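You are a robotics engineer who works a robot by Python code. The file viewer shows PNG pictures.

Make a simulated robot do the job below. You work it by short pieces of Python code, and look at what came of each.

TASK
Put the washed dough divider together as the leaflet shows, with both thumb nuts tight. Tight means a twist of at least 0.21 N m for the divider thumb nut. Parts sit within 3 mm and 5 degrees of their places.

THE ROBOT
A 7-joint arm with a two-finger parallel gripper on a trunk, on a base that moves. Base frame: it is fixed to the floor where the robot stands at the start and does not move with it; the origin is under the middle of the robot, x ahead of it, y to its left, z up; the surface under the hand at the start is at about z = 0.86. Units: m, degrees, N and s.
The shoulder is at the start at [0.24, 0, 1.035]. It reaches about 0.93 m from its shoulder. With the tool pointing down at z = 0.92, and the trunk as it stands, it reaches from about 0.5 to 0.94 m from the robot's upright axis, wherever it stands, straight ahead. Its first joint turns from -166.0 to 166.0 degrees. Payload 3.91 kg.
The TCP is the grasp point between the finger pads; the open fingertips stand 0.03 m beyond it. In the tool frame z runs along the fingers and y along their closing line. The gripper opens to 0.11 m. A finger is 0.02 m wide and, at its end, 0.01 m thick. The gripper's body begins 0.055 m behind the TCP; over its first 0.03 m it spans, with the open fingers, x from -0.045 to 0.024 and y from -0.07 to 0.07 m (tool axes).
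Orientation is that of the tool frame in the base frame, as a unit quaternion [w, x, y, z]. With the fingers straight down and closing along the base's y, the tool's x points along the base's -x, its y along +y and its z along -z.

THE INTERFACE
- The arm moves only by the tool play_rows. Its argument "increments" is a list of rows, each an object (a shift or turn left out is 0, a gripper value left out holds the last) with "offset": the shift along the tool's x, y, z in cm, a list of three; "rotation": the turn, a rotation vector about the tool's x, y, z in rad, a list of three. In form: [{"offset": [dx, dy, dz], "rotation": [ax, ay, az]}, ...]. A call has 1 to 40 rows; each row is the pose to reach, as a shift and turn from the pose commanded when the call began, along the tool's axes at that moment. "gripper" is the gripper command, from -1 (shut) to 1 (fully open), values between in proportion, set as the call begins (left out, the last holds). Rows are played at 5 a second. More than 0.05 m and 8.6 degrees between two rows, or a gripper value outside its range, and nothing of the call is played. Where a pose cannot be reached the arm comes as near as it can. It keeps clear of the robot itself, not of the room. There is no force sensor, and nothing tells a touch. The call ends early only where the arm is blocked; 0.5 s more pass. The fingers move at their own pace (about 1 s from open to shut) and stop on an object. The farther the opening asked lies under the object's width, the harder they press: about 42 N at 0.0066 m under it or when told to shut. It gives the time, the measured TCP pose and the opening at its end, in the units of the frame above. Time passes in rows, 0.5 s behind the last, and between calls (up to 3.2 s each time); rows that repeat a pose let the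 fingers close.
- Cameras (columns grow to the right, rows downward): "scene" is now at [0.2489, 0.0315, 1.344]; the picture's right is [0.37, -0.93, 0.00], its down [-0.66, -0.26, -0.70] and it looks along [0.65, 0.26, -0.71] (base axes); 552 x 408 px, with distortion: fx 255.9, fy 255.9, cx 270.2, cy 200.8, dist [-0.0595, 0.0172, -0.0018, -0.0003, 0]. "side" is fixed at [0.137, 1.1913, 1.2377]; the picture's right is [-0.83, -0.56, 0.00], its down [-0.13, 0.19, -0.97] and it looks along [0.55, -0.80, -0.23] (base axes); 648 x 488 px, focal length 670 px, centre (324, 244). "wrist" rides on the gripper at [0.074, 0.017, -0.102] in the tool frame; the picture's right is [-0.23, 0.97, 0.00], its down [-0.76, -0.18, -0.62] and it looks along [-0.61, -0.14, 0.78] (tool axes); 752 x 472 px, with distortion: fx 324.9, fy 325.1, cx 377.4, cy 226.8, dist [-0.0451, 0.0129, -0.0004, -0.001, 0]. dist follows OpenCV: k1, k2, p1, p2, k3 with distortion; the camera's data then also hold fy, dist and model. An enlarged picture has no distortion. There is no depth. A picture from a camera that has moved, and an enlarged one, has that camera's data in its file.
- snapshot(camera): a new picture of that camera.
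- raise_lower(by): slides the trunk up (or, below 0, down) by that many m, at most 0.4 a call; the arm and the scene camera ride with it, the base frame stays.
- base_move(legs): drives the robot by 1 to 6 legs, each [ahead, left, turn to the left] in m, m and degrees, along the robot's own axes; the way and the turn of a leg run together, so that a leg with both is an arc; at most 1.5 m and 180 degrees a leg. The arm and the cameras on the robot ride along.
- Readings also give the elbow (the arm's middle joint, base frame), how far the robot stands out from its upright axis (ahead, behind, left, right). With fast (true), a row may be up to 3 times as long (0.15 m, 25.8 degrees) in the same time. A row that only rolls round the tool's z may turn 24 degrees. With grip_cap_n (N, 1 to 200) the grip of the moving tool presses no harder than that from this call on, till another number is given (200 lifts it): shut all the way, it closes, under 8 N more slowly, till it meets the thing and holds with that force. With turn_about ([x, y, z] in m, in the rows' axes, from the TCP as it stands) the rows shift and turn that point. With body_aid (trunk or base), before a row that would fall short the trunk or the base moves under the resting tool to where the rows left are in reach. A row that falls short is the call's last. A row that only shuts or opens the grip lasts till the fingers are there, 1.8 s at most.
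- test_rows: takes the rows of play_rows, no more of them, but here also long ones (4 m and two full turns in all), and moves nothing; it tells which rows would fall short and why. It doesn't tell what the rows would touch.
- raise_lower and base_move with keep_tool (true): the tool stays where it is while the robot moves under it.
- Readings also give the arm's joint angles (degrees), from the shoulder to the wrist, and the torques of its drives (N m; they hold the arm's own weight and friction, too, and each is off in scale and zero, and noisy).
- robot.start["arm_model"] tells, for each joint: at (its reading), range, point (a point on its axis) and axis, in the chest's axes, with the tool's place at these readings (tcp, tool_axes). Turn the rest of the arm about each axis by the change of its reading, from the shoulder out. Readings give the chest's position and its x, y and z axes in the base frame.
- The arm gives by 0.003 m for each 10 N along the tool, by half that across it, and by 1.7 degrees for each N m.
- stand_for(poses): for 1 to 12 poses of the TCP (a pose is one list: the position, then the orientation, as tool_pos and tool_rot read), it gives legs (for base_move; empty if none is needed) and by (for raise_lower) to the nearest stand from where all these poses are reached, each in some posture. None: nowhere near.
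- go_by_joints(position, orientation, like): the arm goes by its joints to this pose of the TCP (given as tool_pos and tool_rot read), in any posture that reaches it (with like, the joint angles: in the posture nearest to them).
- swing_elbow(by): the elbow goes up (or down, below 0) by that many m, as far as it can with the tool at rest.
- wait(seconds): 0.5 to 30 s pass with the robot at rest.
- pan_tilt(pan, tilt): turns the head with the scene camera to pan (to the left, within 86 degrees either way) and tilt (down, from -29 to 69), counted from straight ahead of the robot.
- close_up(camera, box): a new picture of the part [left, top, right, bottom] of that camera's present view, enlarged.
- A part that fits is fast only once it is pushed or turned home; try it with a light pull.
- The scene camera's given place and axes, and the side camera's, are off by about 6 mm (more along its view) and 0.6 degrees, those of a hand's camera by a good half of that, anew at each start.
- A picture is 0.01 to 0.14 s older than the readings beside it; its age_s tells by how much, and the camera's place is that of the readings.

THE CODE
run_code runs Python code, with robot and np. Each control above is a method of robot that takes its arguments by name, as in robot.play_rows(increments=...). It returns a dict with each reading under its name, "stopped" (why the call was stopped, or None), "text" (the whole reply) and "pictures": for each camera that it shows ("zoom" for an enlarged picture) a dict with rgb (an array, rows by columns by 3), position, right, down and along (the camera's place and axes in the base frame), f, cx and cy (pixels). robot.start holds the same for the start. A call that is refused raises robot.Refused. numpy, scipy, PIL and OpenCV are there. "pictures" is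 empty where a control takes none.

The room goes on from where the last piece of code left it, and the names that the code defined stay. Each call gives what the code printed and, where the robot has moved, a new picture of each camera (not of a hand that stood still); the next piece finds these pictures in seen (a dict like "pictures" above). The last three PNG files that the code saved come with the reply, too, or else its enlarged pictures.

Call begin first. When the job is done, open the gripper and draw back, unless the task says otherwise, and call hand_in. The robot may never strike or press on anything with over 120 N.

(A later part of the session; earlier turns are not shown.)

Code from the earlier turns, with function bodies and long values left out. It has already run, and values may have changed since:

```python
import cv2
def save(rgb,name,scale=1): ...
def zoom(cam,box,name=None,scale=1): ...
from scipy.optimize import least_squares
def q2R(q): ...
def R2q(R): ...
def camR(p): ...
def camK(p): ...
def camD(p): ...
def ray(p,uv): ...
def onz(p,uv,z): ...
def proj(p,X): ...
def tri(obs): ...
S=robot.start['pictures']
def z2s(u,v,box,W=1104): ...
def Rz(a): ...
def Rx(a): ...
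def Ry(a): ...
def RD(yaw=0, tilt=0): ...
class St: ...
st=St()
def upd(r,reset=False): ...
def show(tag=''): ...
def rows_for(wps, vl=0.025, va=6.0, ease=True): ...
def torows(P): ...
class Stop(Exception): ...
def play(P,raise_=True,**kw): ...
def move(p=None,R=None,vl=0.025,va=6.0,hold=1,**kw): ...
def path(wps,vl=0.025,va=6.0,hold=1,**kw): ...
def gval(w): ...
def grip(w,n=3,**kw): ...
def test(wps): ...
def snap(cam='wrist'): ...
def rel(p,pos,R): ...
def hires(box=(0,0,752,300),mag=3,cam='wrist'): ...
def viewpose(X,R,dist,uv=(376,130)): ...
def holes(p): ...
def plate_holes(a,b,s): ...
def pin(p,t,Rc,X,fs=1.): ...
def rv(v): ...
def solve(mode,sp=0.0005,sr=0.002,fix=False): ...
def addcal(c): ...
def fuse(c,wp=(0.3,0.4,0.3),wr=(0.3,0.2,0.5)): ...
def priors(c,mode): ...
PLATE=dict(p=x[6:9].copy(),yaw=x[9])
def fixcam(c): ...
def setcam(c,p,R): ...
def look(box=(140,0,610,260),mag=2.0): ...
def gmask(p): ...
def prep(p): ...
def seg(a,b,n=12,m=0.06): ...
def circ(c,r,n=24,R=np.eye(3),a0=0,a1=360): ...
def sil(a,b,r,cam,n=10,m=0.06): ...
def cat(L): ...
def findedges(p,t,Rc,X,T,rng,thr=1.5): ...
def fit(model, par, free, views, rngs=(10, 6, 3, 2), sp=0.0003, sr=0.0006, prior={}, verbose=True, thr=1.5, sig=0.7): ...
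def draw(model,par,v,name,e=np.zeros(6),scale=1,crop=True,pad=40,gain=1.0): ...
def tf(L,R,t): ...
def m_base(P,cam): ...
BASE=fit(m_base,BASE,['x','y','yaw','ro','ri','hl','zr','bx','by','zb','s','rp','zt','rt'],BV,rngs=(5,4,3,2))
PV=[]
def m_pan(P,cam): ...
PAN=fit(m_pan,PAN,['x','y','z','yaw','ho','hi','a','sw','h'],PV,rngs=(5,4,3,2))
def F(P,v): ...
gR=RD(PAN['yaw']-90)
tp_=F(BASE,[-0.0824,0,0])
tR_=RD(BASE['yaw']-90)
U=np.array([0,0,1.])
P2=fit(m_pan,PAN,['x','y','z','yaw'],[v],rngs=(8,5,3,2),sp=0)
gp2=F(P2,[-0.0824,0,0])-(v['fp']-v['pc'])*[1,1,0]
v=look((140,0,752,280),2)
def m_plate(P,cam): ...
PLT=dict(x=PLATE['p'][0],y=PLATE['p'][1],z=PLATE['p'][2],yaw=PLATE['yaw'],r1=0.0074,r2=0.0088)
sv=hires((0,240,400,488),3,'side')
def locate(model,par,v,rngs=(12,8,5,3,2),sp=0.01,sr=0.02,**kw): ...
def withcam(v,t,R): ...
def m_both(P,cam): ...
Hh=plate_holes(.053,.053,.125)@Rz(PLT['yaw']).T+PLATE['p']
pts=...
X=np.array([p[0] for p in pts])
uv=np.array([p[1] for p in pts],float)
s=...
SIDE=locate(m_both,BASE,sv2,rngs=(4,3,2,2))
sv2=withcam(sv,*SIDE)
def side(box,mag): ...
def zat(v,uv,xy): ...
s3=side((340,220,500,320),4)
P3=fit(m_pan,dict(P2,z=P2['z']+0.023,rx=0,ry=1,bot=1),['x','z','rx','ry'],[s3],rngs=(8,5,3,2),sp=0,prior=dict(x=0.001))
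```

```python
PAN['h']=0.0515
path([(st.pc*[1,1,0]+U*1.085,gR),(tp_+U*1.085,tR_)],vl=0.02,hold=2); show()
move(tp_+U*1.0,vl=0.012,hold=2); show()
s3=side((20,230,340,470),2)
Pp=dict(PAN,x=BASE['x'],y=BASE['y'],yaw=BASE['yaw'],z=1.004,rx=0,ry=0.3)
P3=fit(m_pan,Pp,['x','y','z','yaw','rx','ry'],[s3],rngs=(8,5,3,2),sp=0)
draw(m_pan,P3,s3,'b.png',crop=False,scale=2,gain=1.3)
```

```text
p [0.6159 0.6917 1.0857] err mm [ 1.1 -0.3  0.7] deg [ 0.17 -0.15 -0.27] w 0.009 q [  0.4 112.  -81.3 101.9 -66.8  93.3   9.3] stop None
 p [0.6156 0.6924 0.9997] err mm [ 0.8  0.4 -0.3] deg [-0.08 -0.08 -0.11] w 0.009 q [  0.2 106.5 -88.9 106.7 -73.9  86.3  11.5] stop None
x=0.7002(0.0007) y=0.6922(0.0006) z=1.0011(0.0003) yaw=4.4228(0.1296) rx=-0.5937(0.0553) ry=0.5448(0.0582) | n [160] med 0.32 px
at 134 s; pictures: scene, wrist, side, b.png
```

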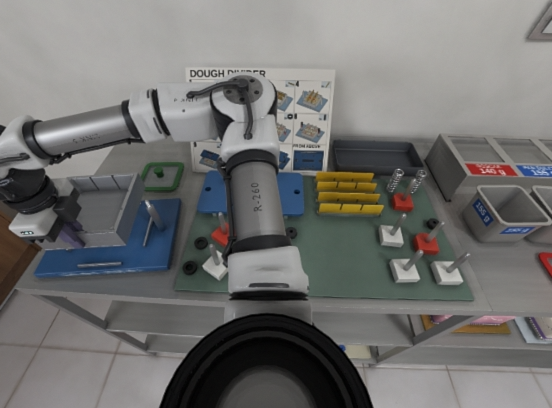

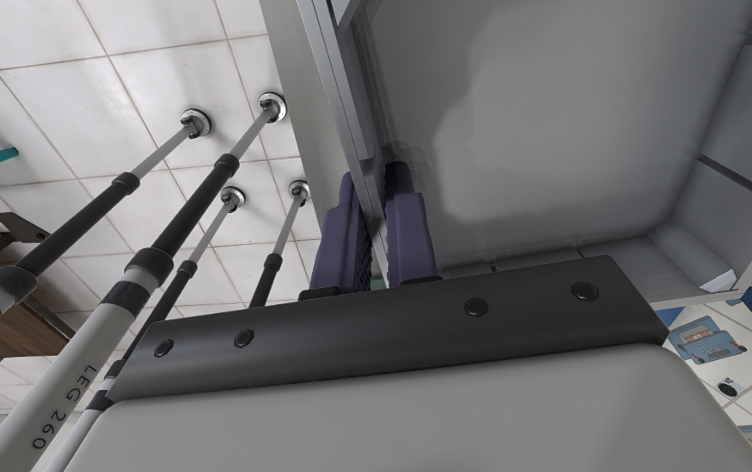

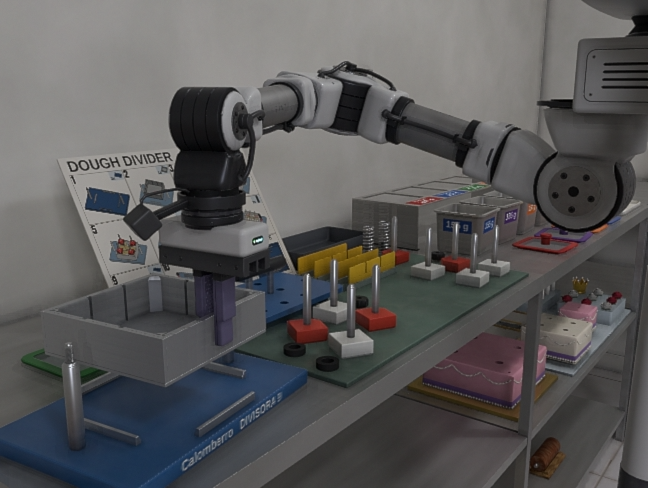

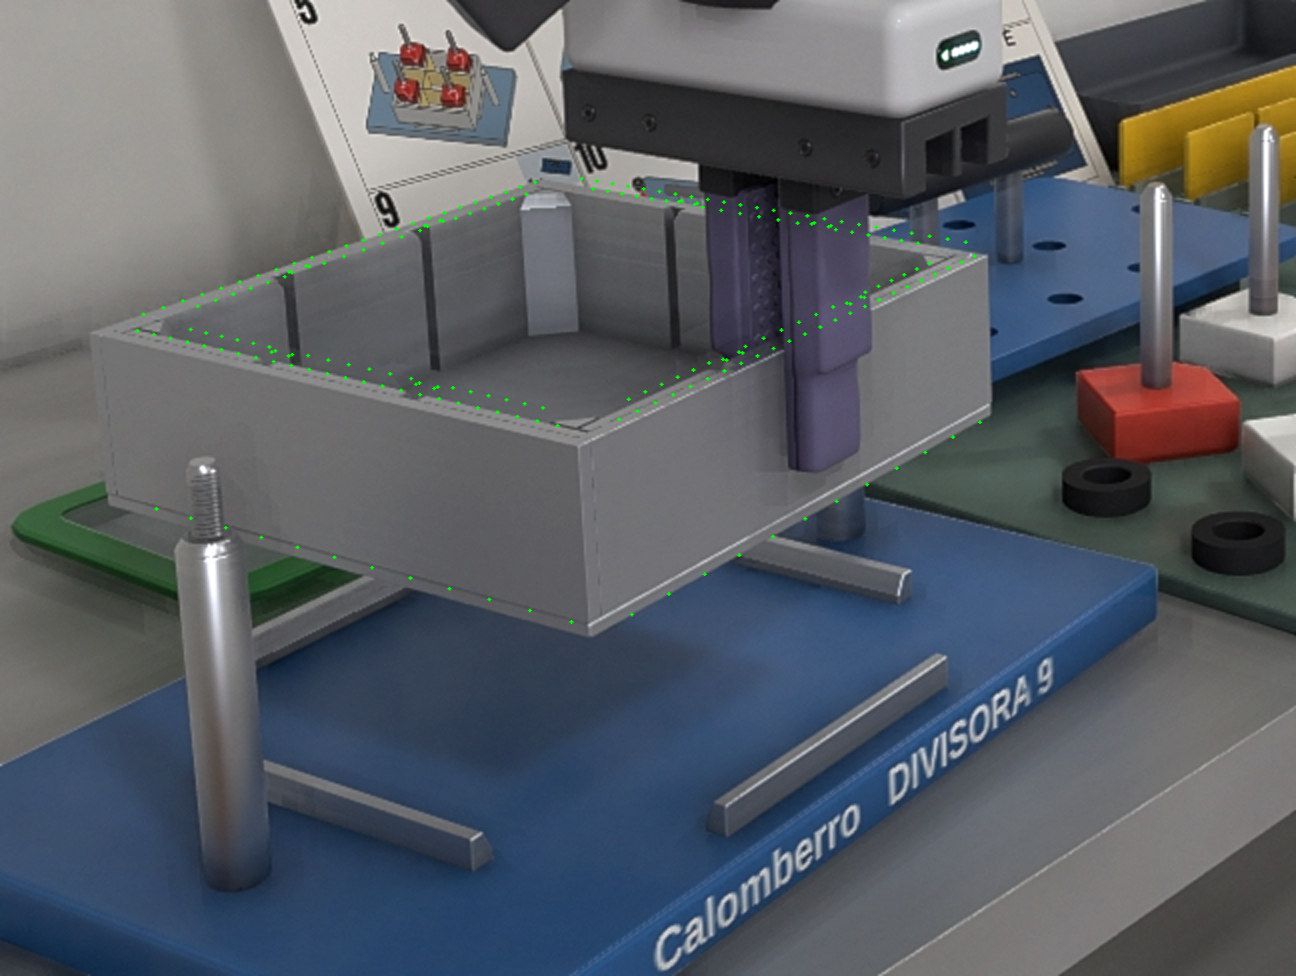

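```python
tp_=F(BASE,[-0.0817,0,0])-[0.0004,0.0003,0]
move(tp_+U*0.945,vl=0.01,hold=2); show()
for z in (0.937,0.932,0.929,0.927):
    move(tp_+U*z,vl=0.003,hold=2); show(z); print('   ',st.tq)
s3=side((40,270,320,470),2.3); save(s3['rgb'],'a.png',2)
```

```text
p [0.6157 0.6925 0.945 ] err mm [0.6 0.7 0. ] deg [-0.08 -0.08 -0.11] w 0.009 q [ -0.4 102.9 -94.2 108.2 -79.   82.1  12.8] stop None
0.937 p [0.6161 0.6932 0.9365] err mm [ 1.   1.4 -0.5] deg [-0.08 -0.08 -0.11] w 0.009 q [ -0.6 102.3 -95.  108.3 -79.8  81.5  12.9] stop None
    [-1.34 17.71 13.45 -1.42 -0.98  0.28 -0.05]
0.932 p [0.6135 0.6919 0.9323] err mm [-1.6  0.1  0.3] deg [ 0.    0.   -0.27] w 0.009 q [ -0.7 102.  -95.5 108.3 -80.2  81.2  13. ] stop None
    [-1.03 17.27 14.17 -1.38 -1.04  0.23 -0.05]
0.929 p [0.6143 0.6929 0.9307] err mm [-0.8  1.1  1.7] deg [ 0.25 -0.23 -0.11] w 0.009 q [ -0.6 101.9 -95.7 108.5 -80.7  80.8  13.1] stop None
    [ 0.07 16.11 12.82 -1.48 -1.22  0.15 -0.04]
0.927 p [0.6143 0.693  0.9307] err mm [-0.8  1.2  3.7] deg [ 0.25 -0.07 -0.11] w 0.009 q [ -0.7 101.9 -95.7 108.3 -80.7  80.8  13.1] stop None
    [-0.01 15.36 10.28 -1.25 -1.3   0.05 -0.01]
at 141 s; pictures: scene, wrist, side, a.png
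```

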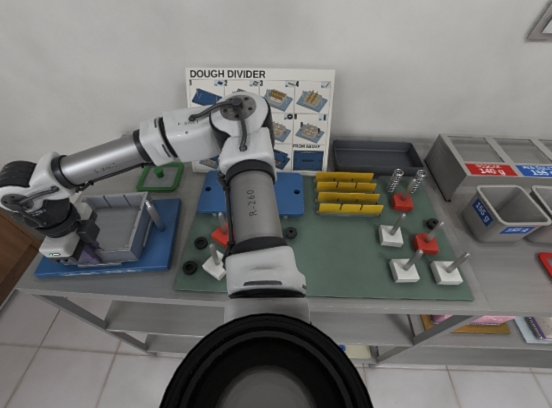

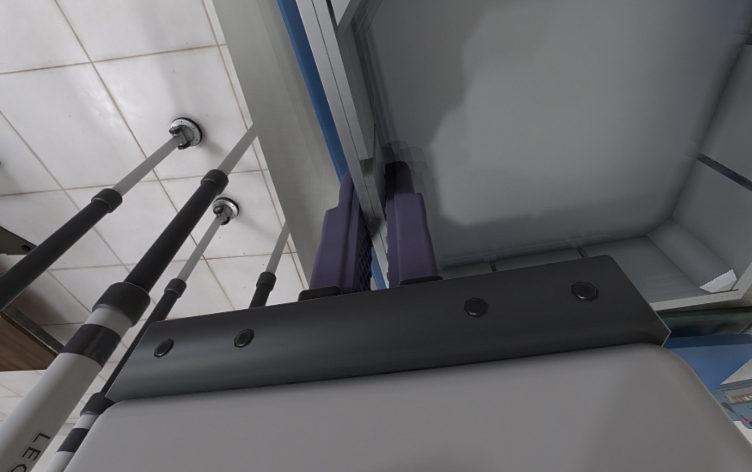

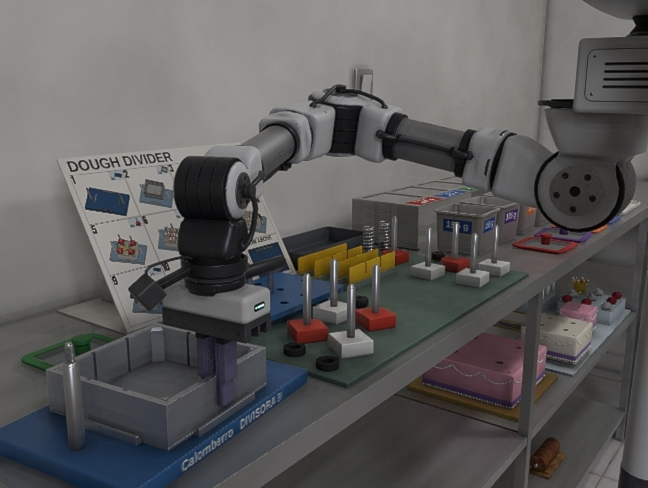

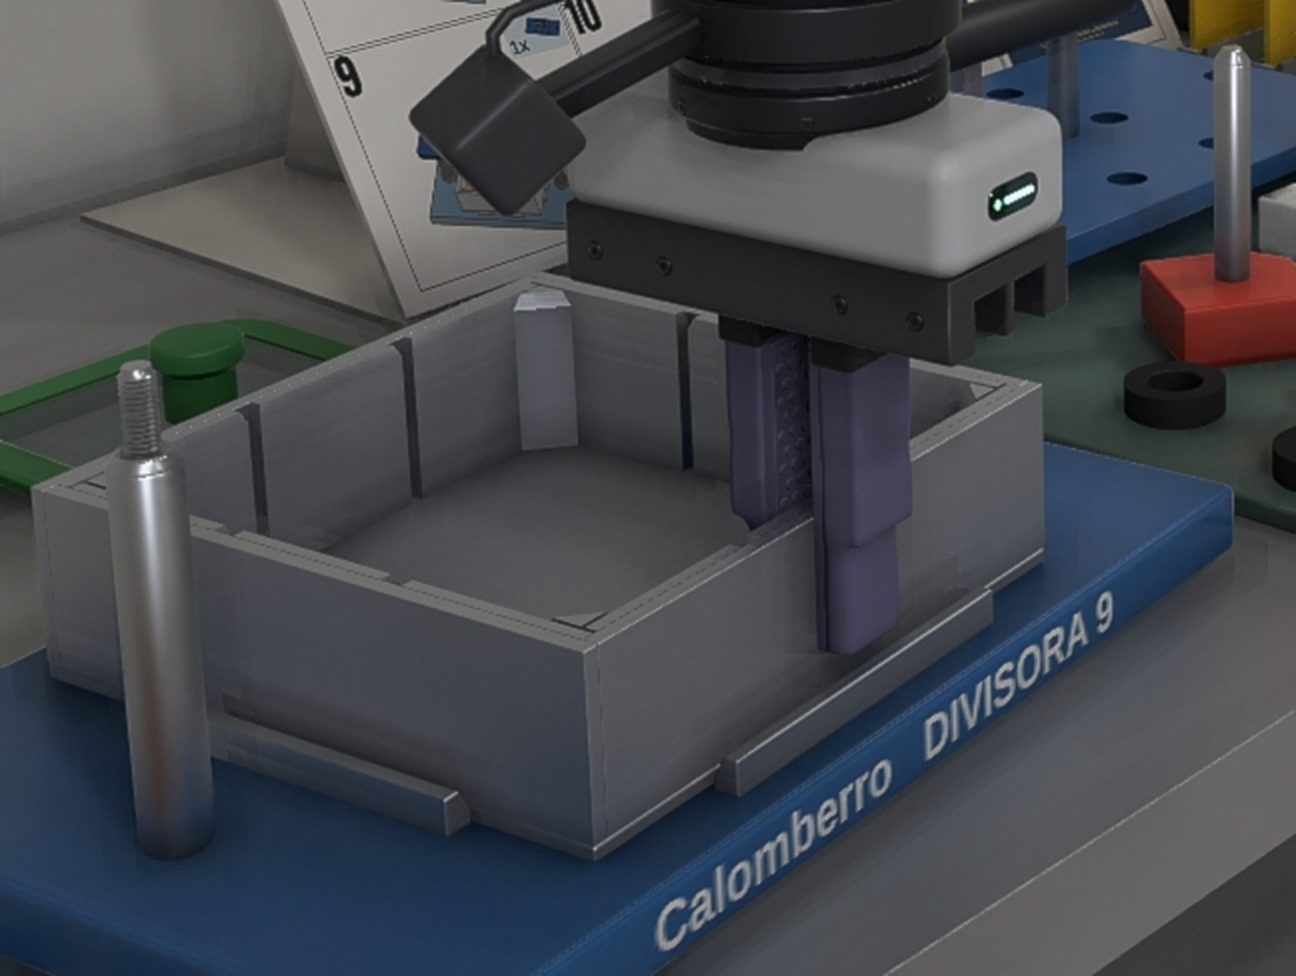

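```python
move(tp_+U*0.930,vl=0.003,hold=1)
grip(0.03,n=5); show()
move(tp_+U*1.03,vl=0.015)
QV=[]
for R,d in [(RD(-90,15),0.34),(RD(0,15),0.34)]:
    v=viewpose([0.70,0.70,0.92],R,d,(376,125))
    move(*v,hold=2,gripper=1.0); show()
    QV.append(look((140,0,610,280),3))
def m_pb(P,cam):
    B=dict(BASE,x=P['bx_'],y=P['by_'],yaw=P['byaw'])
    L=m_base(B,cam)
    L=[l for i,l in enumerate(L) if i>=16]
    return L+m_pan(P,cam)
PAN1=dict(PAN,x=BASE['x'],y=BASE['y'],yaw=BASE['yaw'],z=0.9364,bx_=BASE['x'],by_=BASE['y'],byaw=BASE['yaw'],rx=0,ry=0,bot=0)
PAN1=fit(m_pb,PAN1,['x','y','z','yaw','rx','ry','bx_','by_','byaw'],QV,rngs=(6,4,3,2))
for i in range(2): draw(m_pb,PAN1,QV[i],'abc'[i]+'.png',fit.last[1][i],1.2,gain=1.2)
```

```text
p [0.6153 0.6922 0.9309] err mm [0.2 0.4 0.9] deg [ 0.17 -0.15 -0.11] w 0.0298 q [ -0.7 102.  -95.7 108.3 -80.6  80.9  13. ] stop None
 p [0.7114 0.6853 1.1366] err mm [-0.1  1.4  1. ] deg [ 0.03 -0.1   0.15] w 0.1096 q [  9.1 109.6 -75.6  93.7 -69.   87.3  -0.5] stop None
 p [0.7167 0.7109 1.1352] err mm [ 0.6 -0.6 -0.4] deg [0.13 0.17 0.1 ] w 0.1096 q [ -7.4 106.6 -77.9  68.3 -62.6 109.  -95.6] stop None
x=0.6974(0.0002) y=0.6998(0.0002) z=0.9358(0.0001) yaw=4.8807(0.0276) rx=0.0559(0.0719) ry=-0.0168(0.0705) bx_=0.6969(0.0002) by_=0.6997(0.0003) byaw=4.9730(0.0293) | n [273, 291] med 0.16 px
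 cam dev mm [0.05 0.06 0.45] deg [0.02 0.03 0.05]
at 152 s; pictures: scene, wrist, side, a.png, b.png
```

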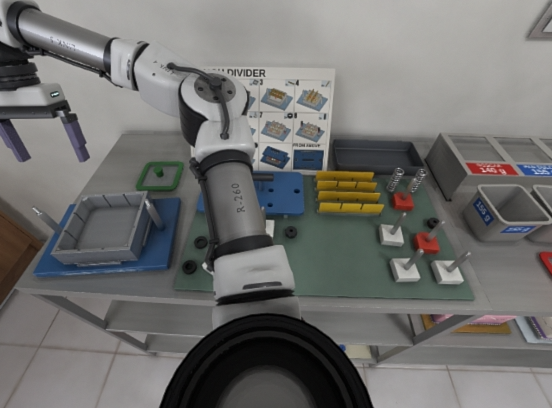

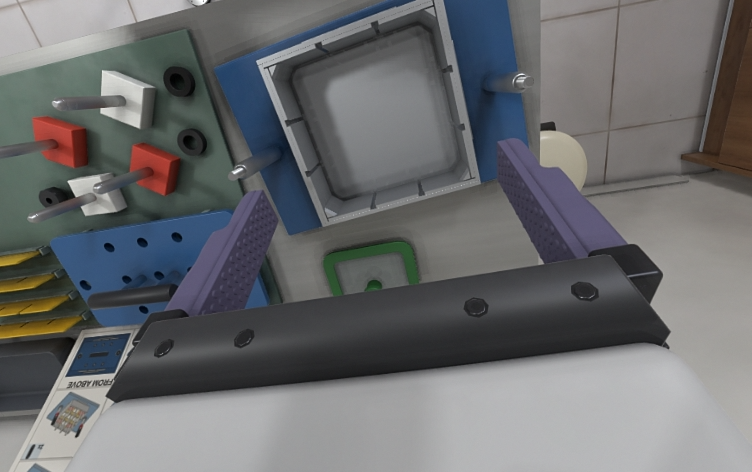

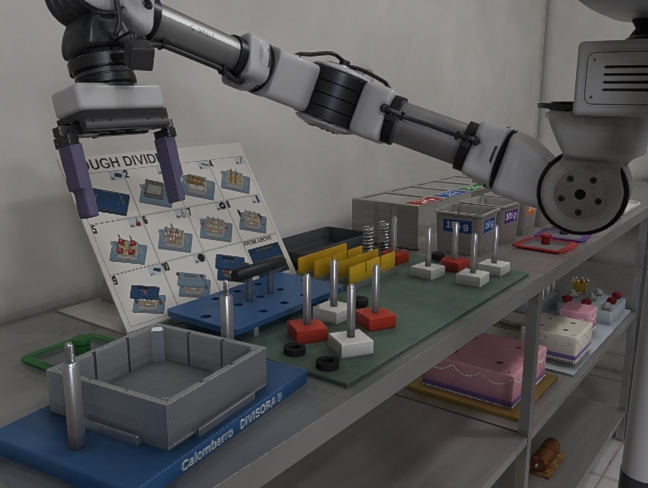

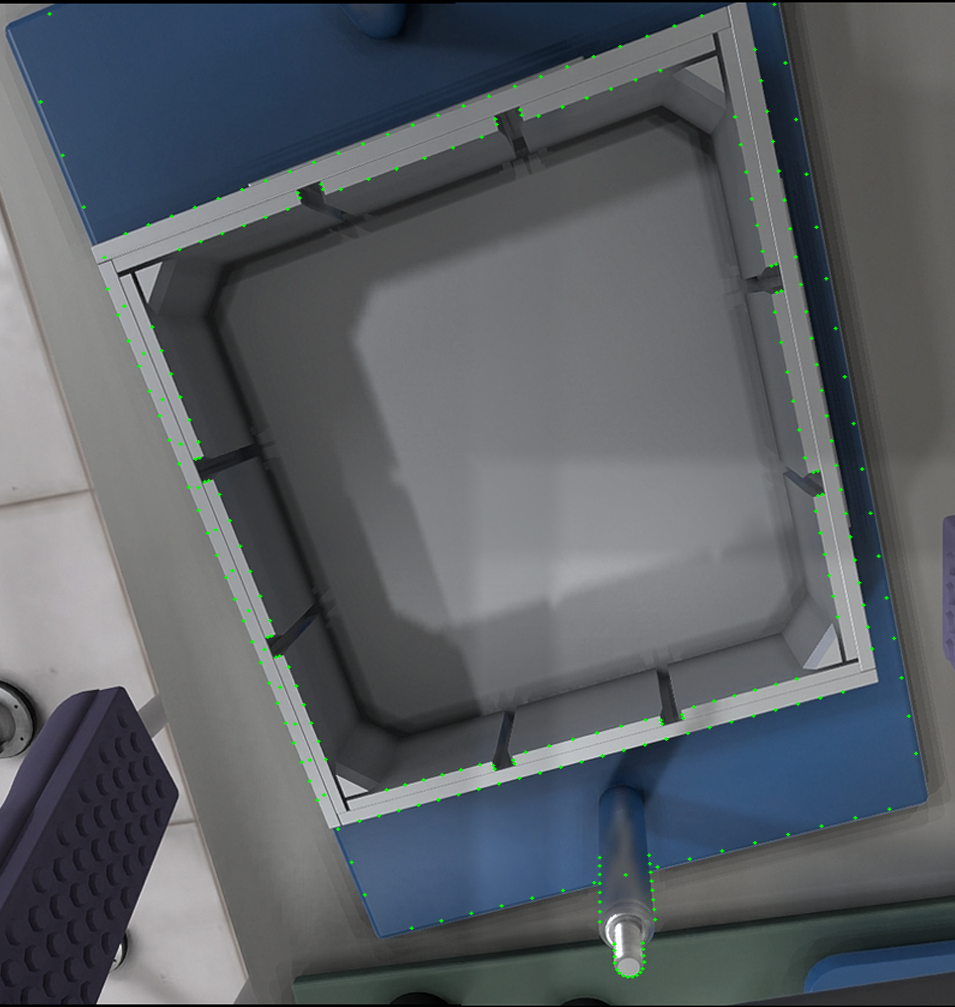

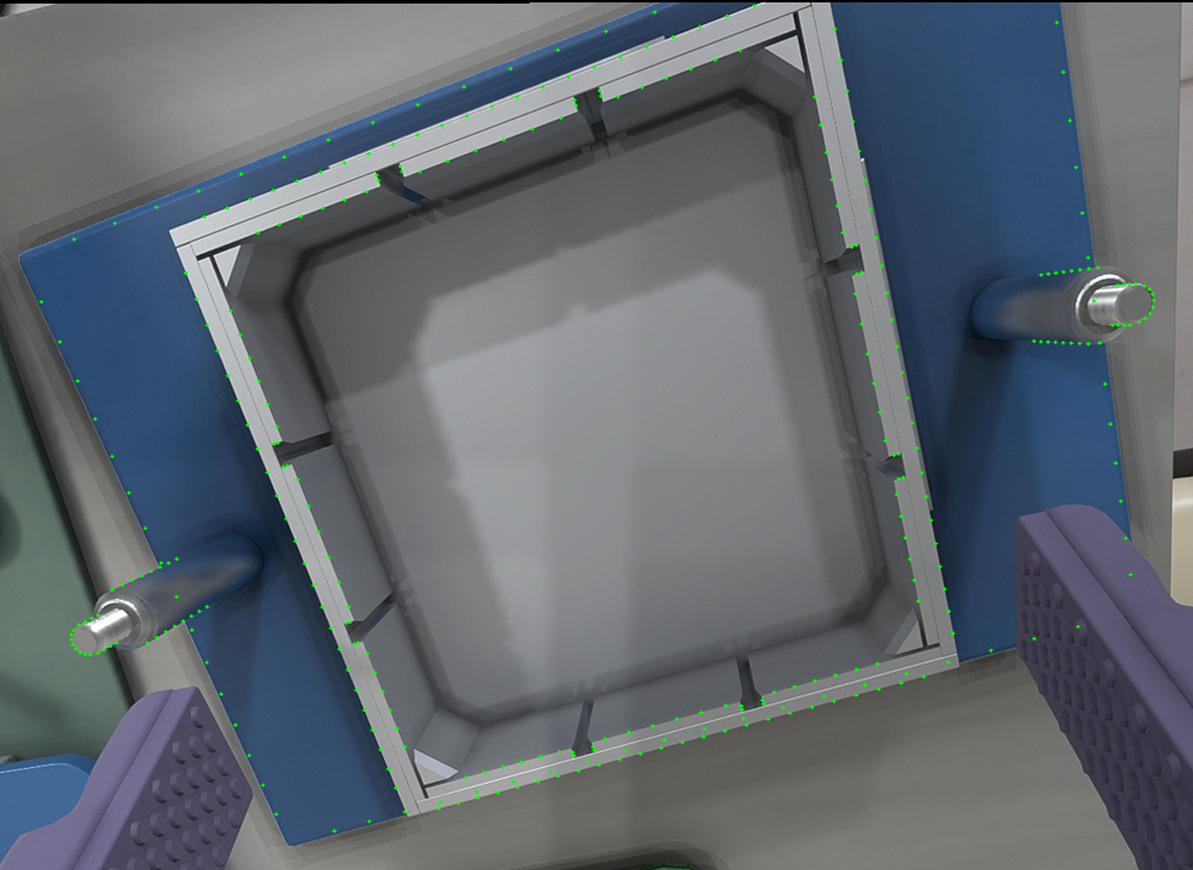

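```python
LV=[]
move([0.70,0.45,1.14],RD(0,10))
for X,R,d in [([0.815,0.09,0.895],RD(0,-20),0.30),([0.825,0.09,0.90],RD(-90,10),0.31)]:
    v=viewpose(X,R,d,(376,125))
    t=test([v]); print(v[0],t[:120])
    if not t.startswith('every'): continue
    move(*v,hold=2); show()
    LV.append(look((140,0,610,280),3))
for i,b in enumerate(LV): save(b['rgb'],'abc'[i]+'.png')
```

```text
[0.7304 0.098  1.0505] every row is in reach
 p [0.7302 0.0994 1.0506] err mm [-0.2  1.4  0.1] deg [0.11 0.08 0.02] w 0.1096 q [  93.1   90.8  -69.7  124.   -88.2   89.3 -148.4] stop None
[0.8339 0.0873 1.0868] every row is in reach
 p [0.8333 0.0863 1.0864] err mm [-0.6 -1.  -0.4] deg [-0.1  -0.15 -0.09] w 0.1096 q [ 70.4 101.9 -77.5  84.6 -69.4 100.1 -70.9] stop None
at 164 s; pictures: scene, wrist, side, a.png, b.png
```

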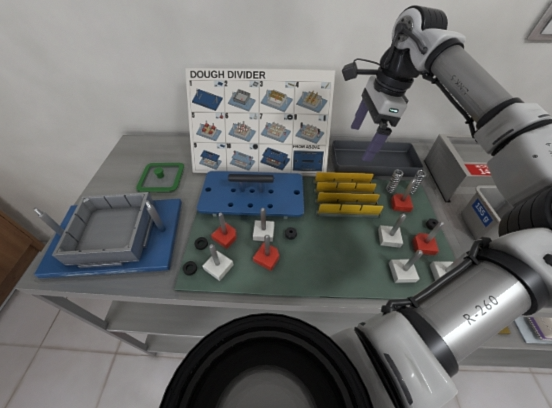

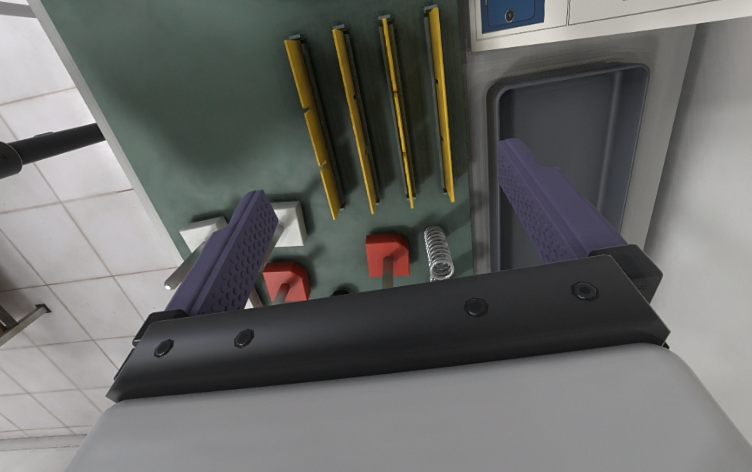

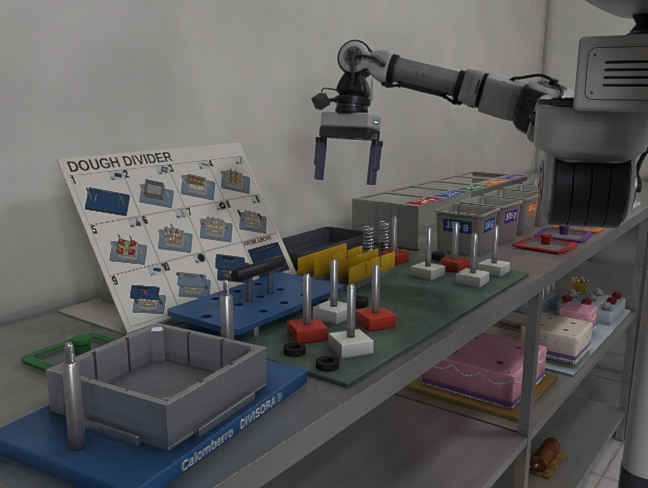

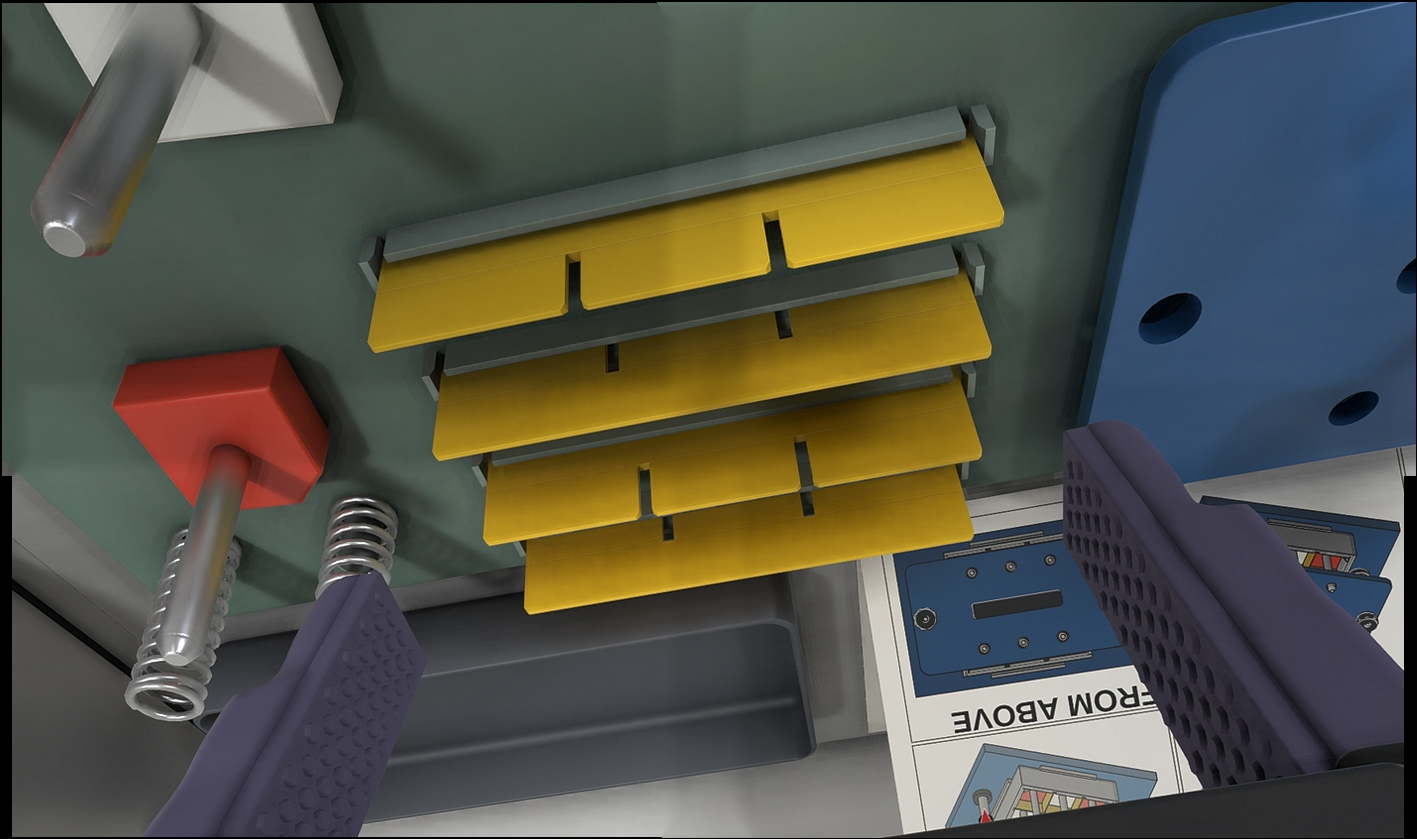

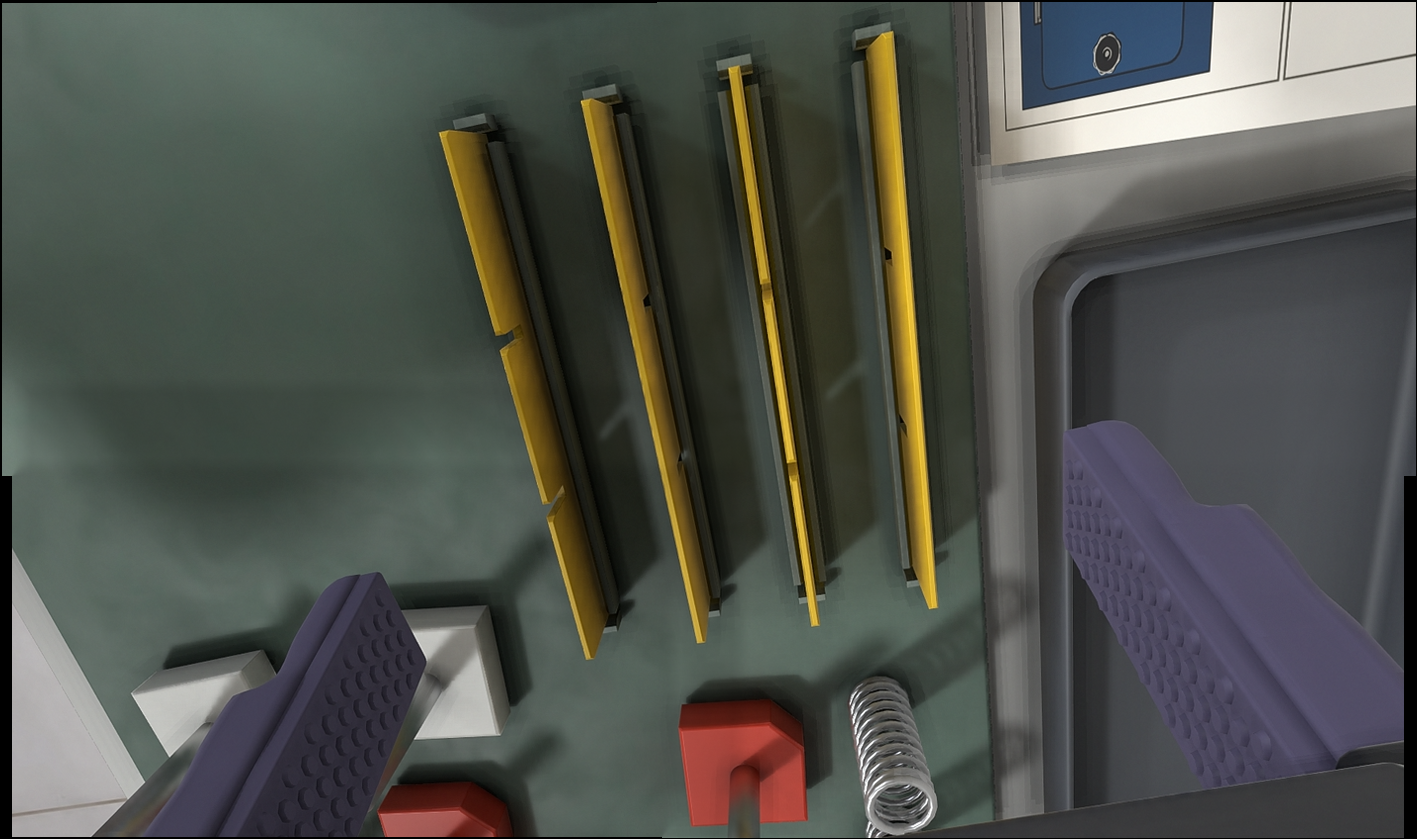

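```python
def poseof(P): return Rz(P['yaw'])@Rx(P.get('rx',0))@Ry(P.get('ry',0)),np.array([P['x'],P['y'],P['z']])
def blade_edges(P,c):
    hl,ht,H=P['hl'],P['ht'],P['H'];a=0.0265;nw=P['nw'];nd=P['nd'];L=[];D=P['D']
    f=1 if c[0]>0 else -1; edge_on=abs(c[0])/np.linalg.norm(c)<0.3
    for s in(-1,1):
        for y0,y1 in((-hl+.003,-a-.004),(-a+.004,a-.004),(a+.004,hl-.003)):
            L.append(seg([s*ht,y0,0],[s*ht,y1,0],8)+(s!=f or edge_on,))
            if D>=H-0.004: L.append(seg([s*ht,y0,-H],[s*ht,y1,-H],8)+(s==f and abs(c[0])>0.008,))
    for e in(-1,1):
        for s in(-1,1):
            endvis=c[1]*e>hl
            L.append(seg([s*ht,e*hl,-0.002],[s*ht,e*hl,-D],6)+((s!=f if endvis else s==f) and abs(c[0])>0.02,))
        L.append(seg([-ht,e*hl,-0.0005],[ht,e*hl,-0.0005],2,0.35)+(edge_on,))
        for u in(-1,1):
            z0,z1=(-0.004,-nd) if P['up'] else (-(H-nd),-min(D+0.002,H-0.004))
            L.append(seg([f*ht,e*a+u*nw,z0],[f*ht,e*a+u*nw,z1],4,0.15)+(not edge_on,))
        zb=-nd if P['up'] else -(H-nd)
        L.append(seg([f*ht,e*a-nw,zb],[f*ht,e*a+nw,zb],2,0.35)+(not edge_on,))
    return L
def m_blade(P,cam):
    R,t=poseof(P); return tf(blade_edges(P,(cam-t)@R),R,t)
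BL=[]
for i in range(4):
    P=dict(x=0.7673+0.0397*i,y=0.0918-0.0014*i,z=0.9147,yaw=-2.3,rx=0,ry=0,hl=0.081,ht=0.0015,H=0.045,nw=0.002,nd=0.0228,up=i%2==0,D=0.03 if i<3 else 0.028)
    P=fit(m_blade,P,['x','y','z','yaw','ry','hl','ht','nw','nd'],LV+PV[1:2],rngs=(5,3,2,2)); BL.append(P)
def m_all(Ps,cam): return sum([m_blade(P,cam) for P in Ps],[])
for i in range(2): draw(m_all,BL,LV[i],'abc'[i]+'.png',fit.last[1][i],1.8)
```

```text
x=0.7677(0.0002) y=0.0910(0.0002) z=0.9132(0.0004) yaw=-2.3590(0.0337) ry=-0.0278(0.3327) hl=0.0820(0.0001) ht=0.0009(0.0000) nw=0.0020(0.0001) nd=0.0226(0.0003) | n [55, 62, 62] med 0.18 px
 cam dev mm [0.03 0.59 0.09] deg [0.04 0.   0.02]
x=0.8075(0.0002) y=0.0898(0.0002) z=0.9128(0.0005) yaw=-2.3645(0.0339) ry=1.8634(0.3605) hl=0.0817(0.0001) ht=0.0010(0.0000) nw=0.0021(0.0001) nd=0.0236(0.0002) | n [56, 60, 49] med 0.08 px
 cam dev mm [0.18 0.2  0.09] deg [0.02 0.01 0.01]
x=0.8473(0.0003) y=0.0883(0.0002) z=0.9122(0.0005) yaw=-2.3507(0.0419) ry=-1.7333(0.6852) hl=0.0819(0.0001) ht=0.0016(0.0000) nw=0.0021(0.0001) nd=0.0223(0.0003) | n [56, 51, 31] med 0.07 px
 cam dev mm [0.25 0.38 0.11] deg [0.03 0.02 0.01]
x=0.8872(0.0003) y=0.0865(0.0002) z=0.9130(0.0004) yaw=-2.3479(0.0412) ry=-1.3817(0.4233) hl=0.0821(0.0001) ht=0.0011(0.0000) nw=0.0020(0.0001) nd=0.0223(0.0003) | n [56, 58, 45] med 0.09 px
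 cam dev mm [0.3  0.38 0.19] deg [0.04 0.02 0.02]
at 164 s; pictures: a.png, b.png
```

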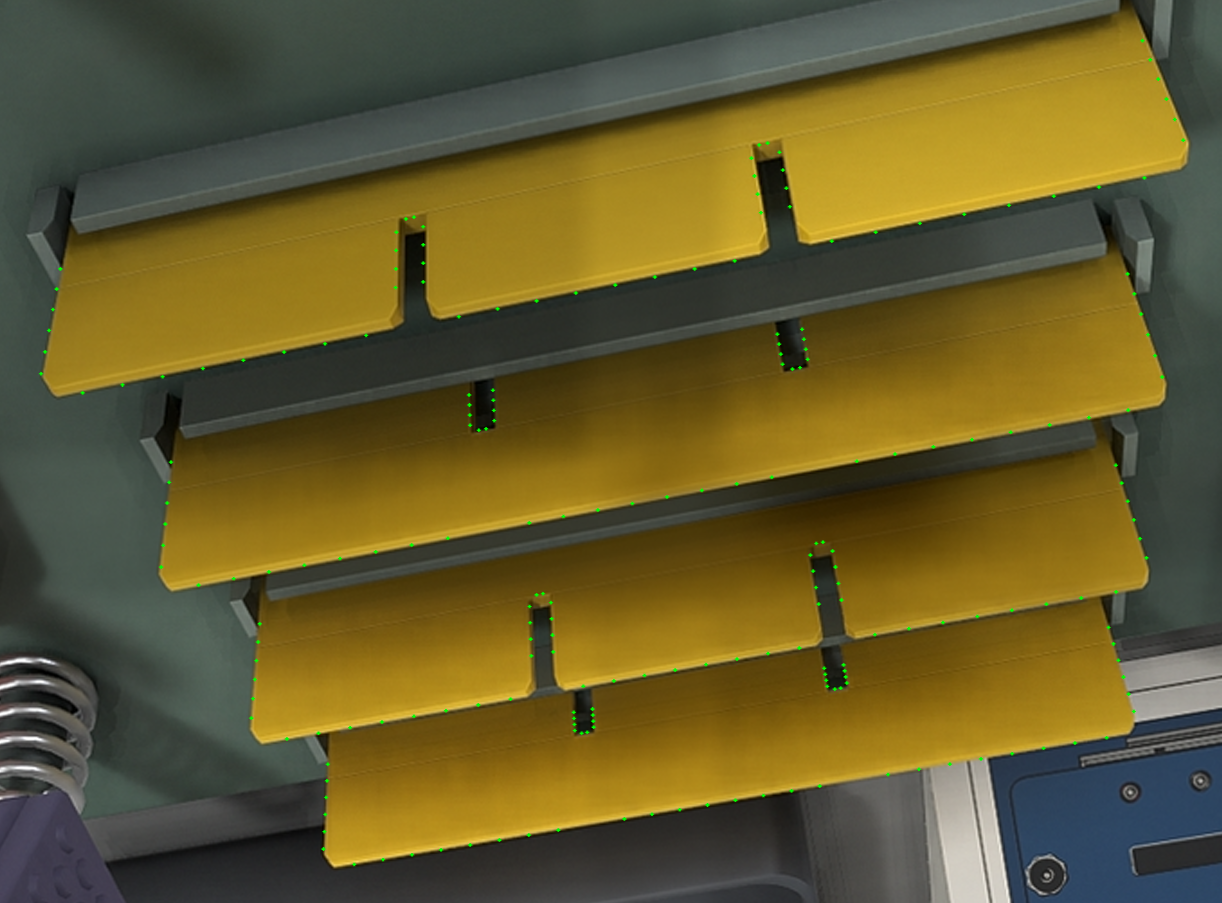

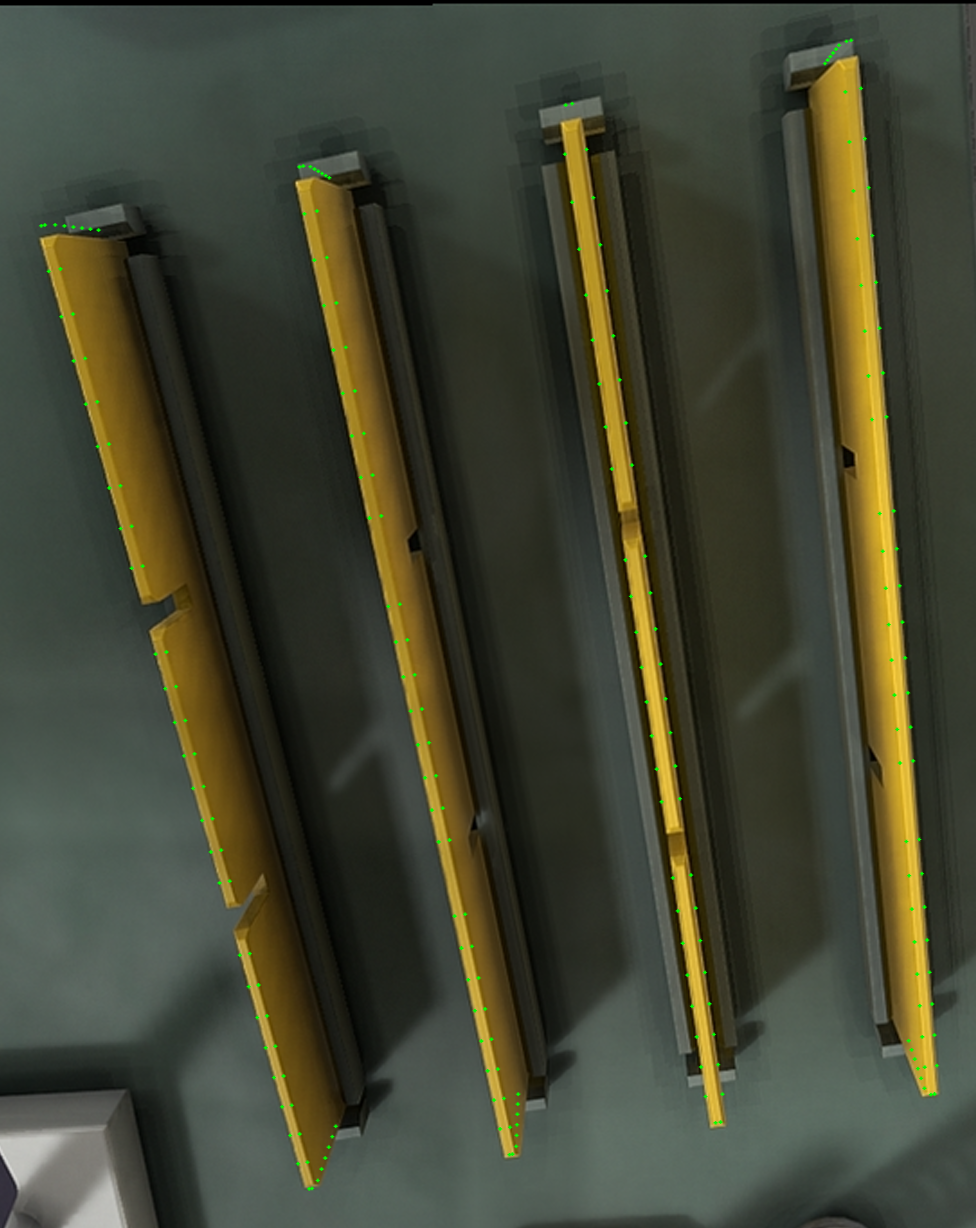

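```python
v=LV[1]; print(v['position'],LV[0]['position'])
for z in (0.912,0.9135,0.915):
    X=onz(v,[(734,67),(767,288),(793,469),(815,625)],z); print(z,X[:,1],np.linalg.norm(np.diff(X,axis=0),axis=1))
a=LV[0]
for n,o in dict(b3L=[(a,(980,459)),(v,(734,67))],b3R=[(a,(486,544)),(v,(815,625))],b1L=[(a,(1002,224)),(v,(444,132))],b1R=[(a,(372,351)),(v,(589,658))],n1=[(a,(779,271)),(v,(503,342))],n2=[(a,(574,311)),(v,(550,508))]).items(): print(n,*tri(o))
z=fixcam(hires((270,10,400,90),6)); save(z['rgb'],'a.png',1.5)
im=draw(m_all,BL,z,'b.png',crop=False,scale=1.5)
```

```text
[0.8518 0.1458 1.203 ] [0.6215 0.117  1.1227]
0.912 [0.1683 0.1142 0.0608 0.0062] [0.0542 0.0534 0.0547]
0.9135 [0.1682 0.1144 0.0613 0.0069] [0.0539 0.0532 0.0544]
0.915 [0.1681 0.1145 0.0617 0.0077] [0.0536 0.0529 0.0541]
b3L [0.8507 0.1686 0.9141] [array([-1.5,  0.4]), array([-0.6, -1.9])]
b3R [0.8439 0.0072 0.9132] [array([-1. ,  0.5]), array([-0.2, -1.1])]
b1L [0.7715 0.172  0.9131] [array([-2.6,  0.8]), array([-1.3, -2.4])]
b1R [0.7648 0.0104 0.9129] [array([-0.9,  0.5]), array([-0.1, -0.8])]
n1 [0.7697 0.1173 0.9133] [array([-2.1,  0.8]), array([-0.8, -1.9])]
n2 [0.7677 0.0649 0.9123] [array([-0.3,  0.1]), array([-0.1, -0.2])]
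at 164 s; pictures: a.png, b.png
```

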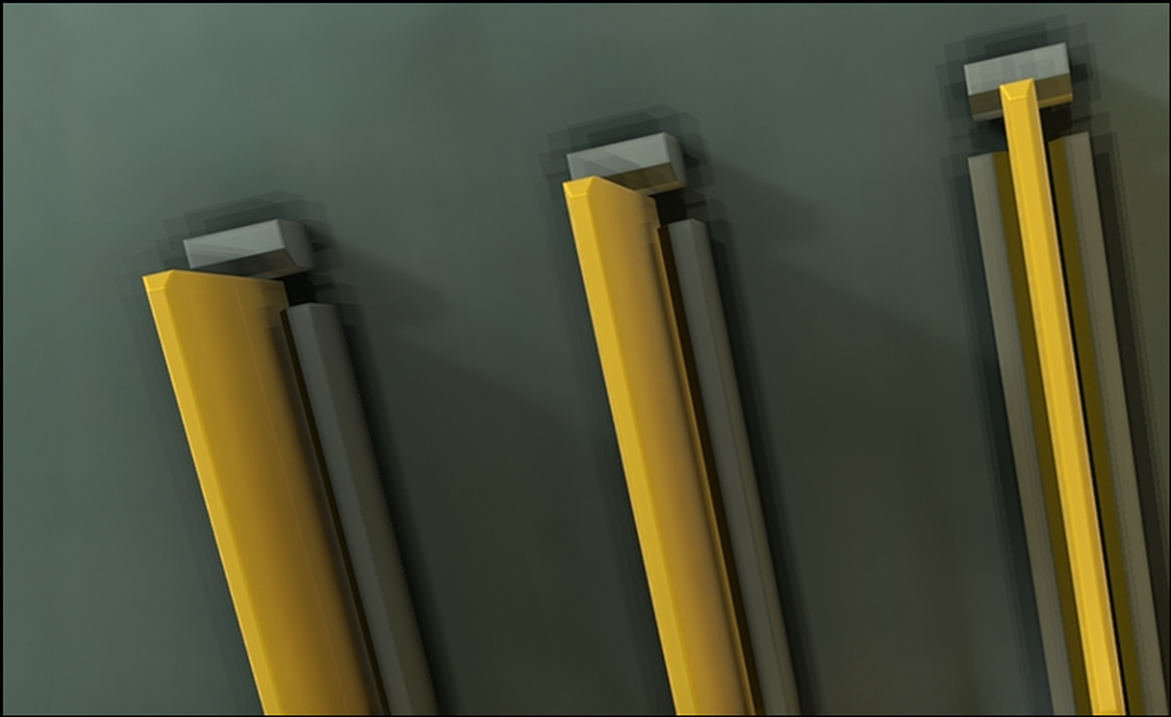

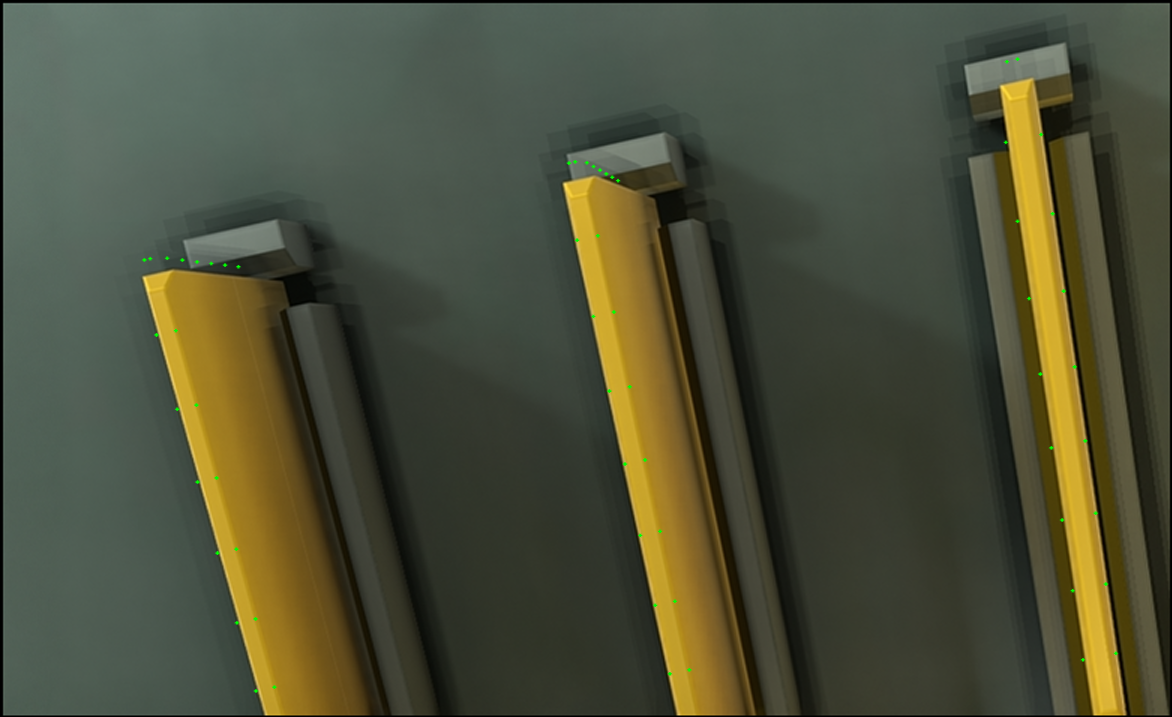

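```python
def chan(p,kind):
    q=dict(p); prep(p); im=p['rgb'].astype(np.float32); r,g,b=im[...,0],im[...,1],im[...,2]
    if kind=='yellow': c=np.clip((r-b)/(r+b+25),0,0.45)*300
    if kind=='red': c=np.clip((r-g)/(r+g+25),0,0.35)*400
    c=cv2.GaussianBlur(c,(0,0),0.8); q['sm']=np.dstack([c,c,c]); q['mask']=p['mask']; return q
def blade_edges(P,c):
    hl,ht,H=P['hl'],P['ht'],P['H'];a=0.0265;nw=P['nw'];nd=P['nd'];L=[];D=P['D'];ch=0.0007
    f=1 if c[0]>0 else -1; on=abs(c[0])<ht+0.0005; steep=abs(c[0])<abs(c[2])*1.0
    for y0,y1 in((-hl+.003,-a-.004),(-a+.004,a-.004),(a+.004,hl-.003)):
        L.append(seg([-f*(ht-(0 if steep else ch)),y0,-ch*steep],[-f*(ht-(0 if steep else ch)),y1,-ch*steep],8))
        if D>=H-0.004: L.append(seg([f*ht,y0,-H+ch],[f*ht,y1,-H+ch],8))
    for e in(-1,1):
        s=-f if c[1]*e>hl else f
        L.append(seg([s*ht,e*hl,-0.003],[s*ht,e*hl,-D],6)+(abs(c[0])>0.012,))
        for u in(-1,1):
            z0,z1=(-0.004,-nd+0.003) if P['up'] else (-(H-nd)-0.003,-min(D+0.002,H-0.004))
            s=-f if (c[1]-(e*a+u*nw))*(-u)>0 else f
            L.append(seg([s*ht,e*a+u*nw,z0],[s*ht,e*a+u*nw,z1],4,0.15)+(abs(c[0])>1.2*abs(c[1]-e*a),))
    return L
YV=[chan(v,'yellow') for v in LV+PV[0:3]]
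def m_rack(P,cam): return sum([m_blade(dict(BL[i],x=P['x%d'%i],y=P['y%d'%i],z=P['z'],hl=P['hl'],ht=P['ht'],nw=P['nw'],yaw=P['yaw'],ry=0,nd=0.0225),cam) for i in range(4)],[])
RK=dict(z=0.914,hl=0.081,ht=0.0015,nw=0.002,yaw=-2.35)
for i in range(4): RK['x%d'%i]=BL[i]['x'];RK['y%d'%i]=BL[i]['y']
RK=fit(m_rack,RK,list(RK),YV,rngs=(5,3,2,2),thr=6)
for i in range(2): draw(m_rack,RK,YV[i],'abc'[i]+'.png',fit.last[1][i],1.5)
sc=seen['scene']
print(tri([(sc,(336,70)),(S['scene'],(346,56))]),tri([(sc,(185,68)),(S['side'],(58,159))]),tri([(sc,(191,172)),(S['side'],(128,334))]))
```

```text
z=0.9127(0.0003) hl=0.0821(0.0001) ht=0.0016(0.0000) nw=0.0017(0.0000) yaw=-2.3432(0.0244) x0=0.7676(0.0002) y0=0.0910(0.0002) x1=0.8074(0.0002) y1=0.0894(0.0002) x2=0.8473(0.0002) y2=0.0877(0.0002) x3=0.8872(0.0002) y3=0.0860(0.0002) | n [208, 120, 186, 128, 60] med 0.29 px
 cam dev mm [0.51 0.52 0.44] deg [0.02 0.06 0.03]
(array([1.0674, 0.1249, 1.1218]), [array([-0.1,  0.2]), array([ 0.1, -0.2])]) (array([1.0908, 0.546 , 1.1213]), [array([-0.5, -1.2]), array([0.9, 1.8])]) (array([0.9374, 0.5558, 0.8629]), [array([-0.2, -0.6]), array([0.8, 0.9])])
at 164 s; pictures: a.png, b.png
```

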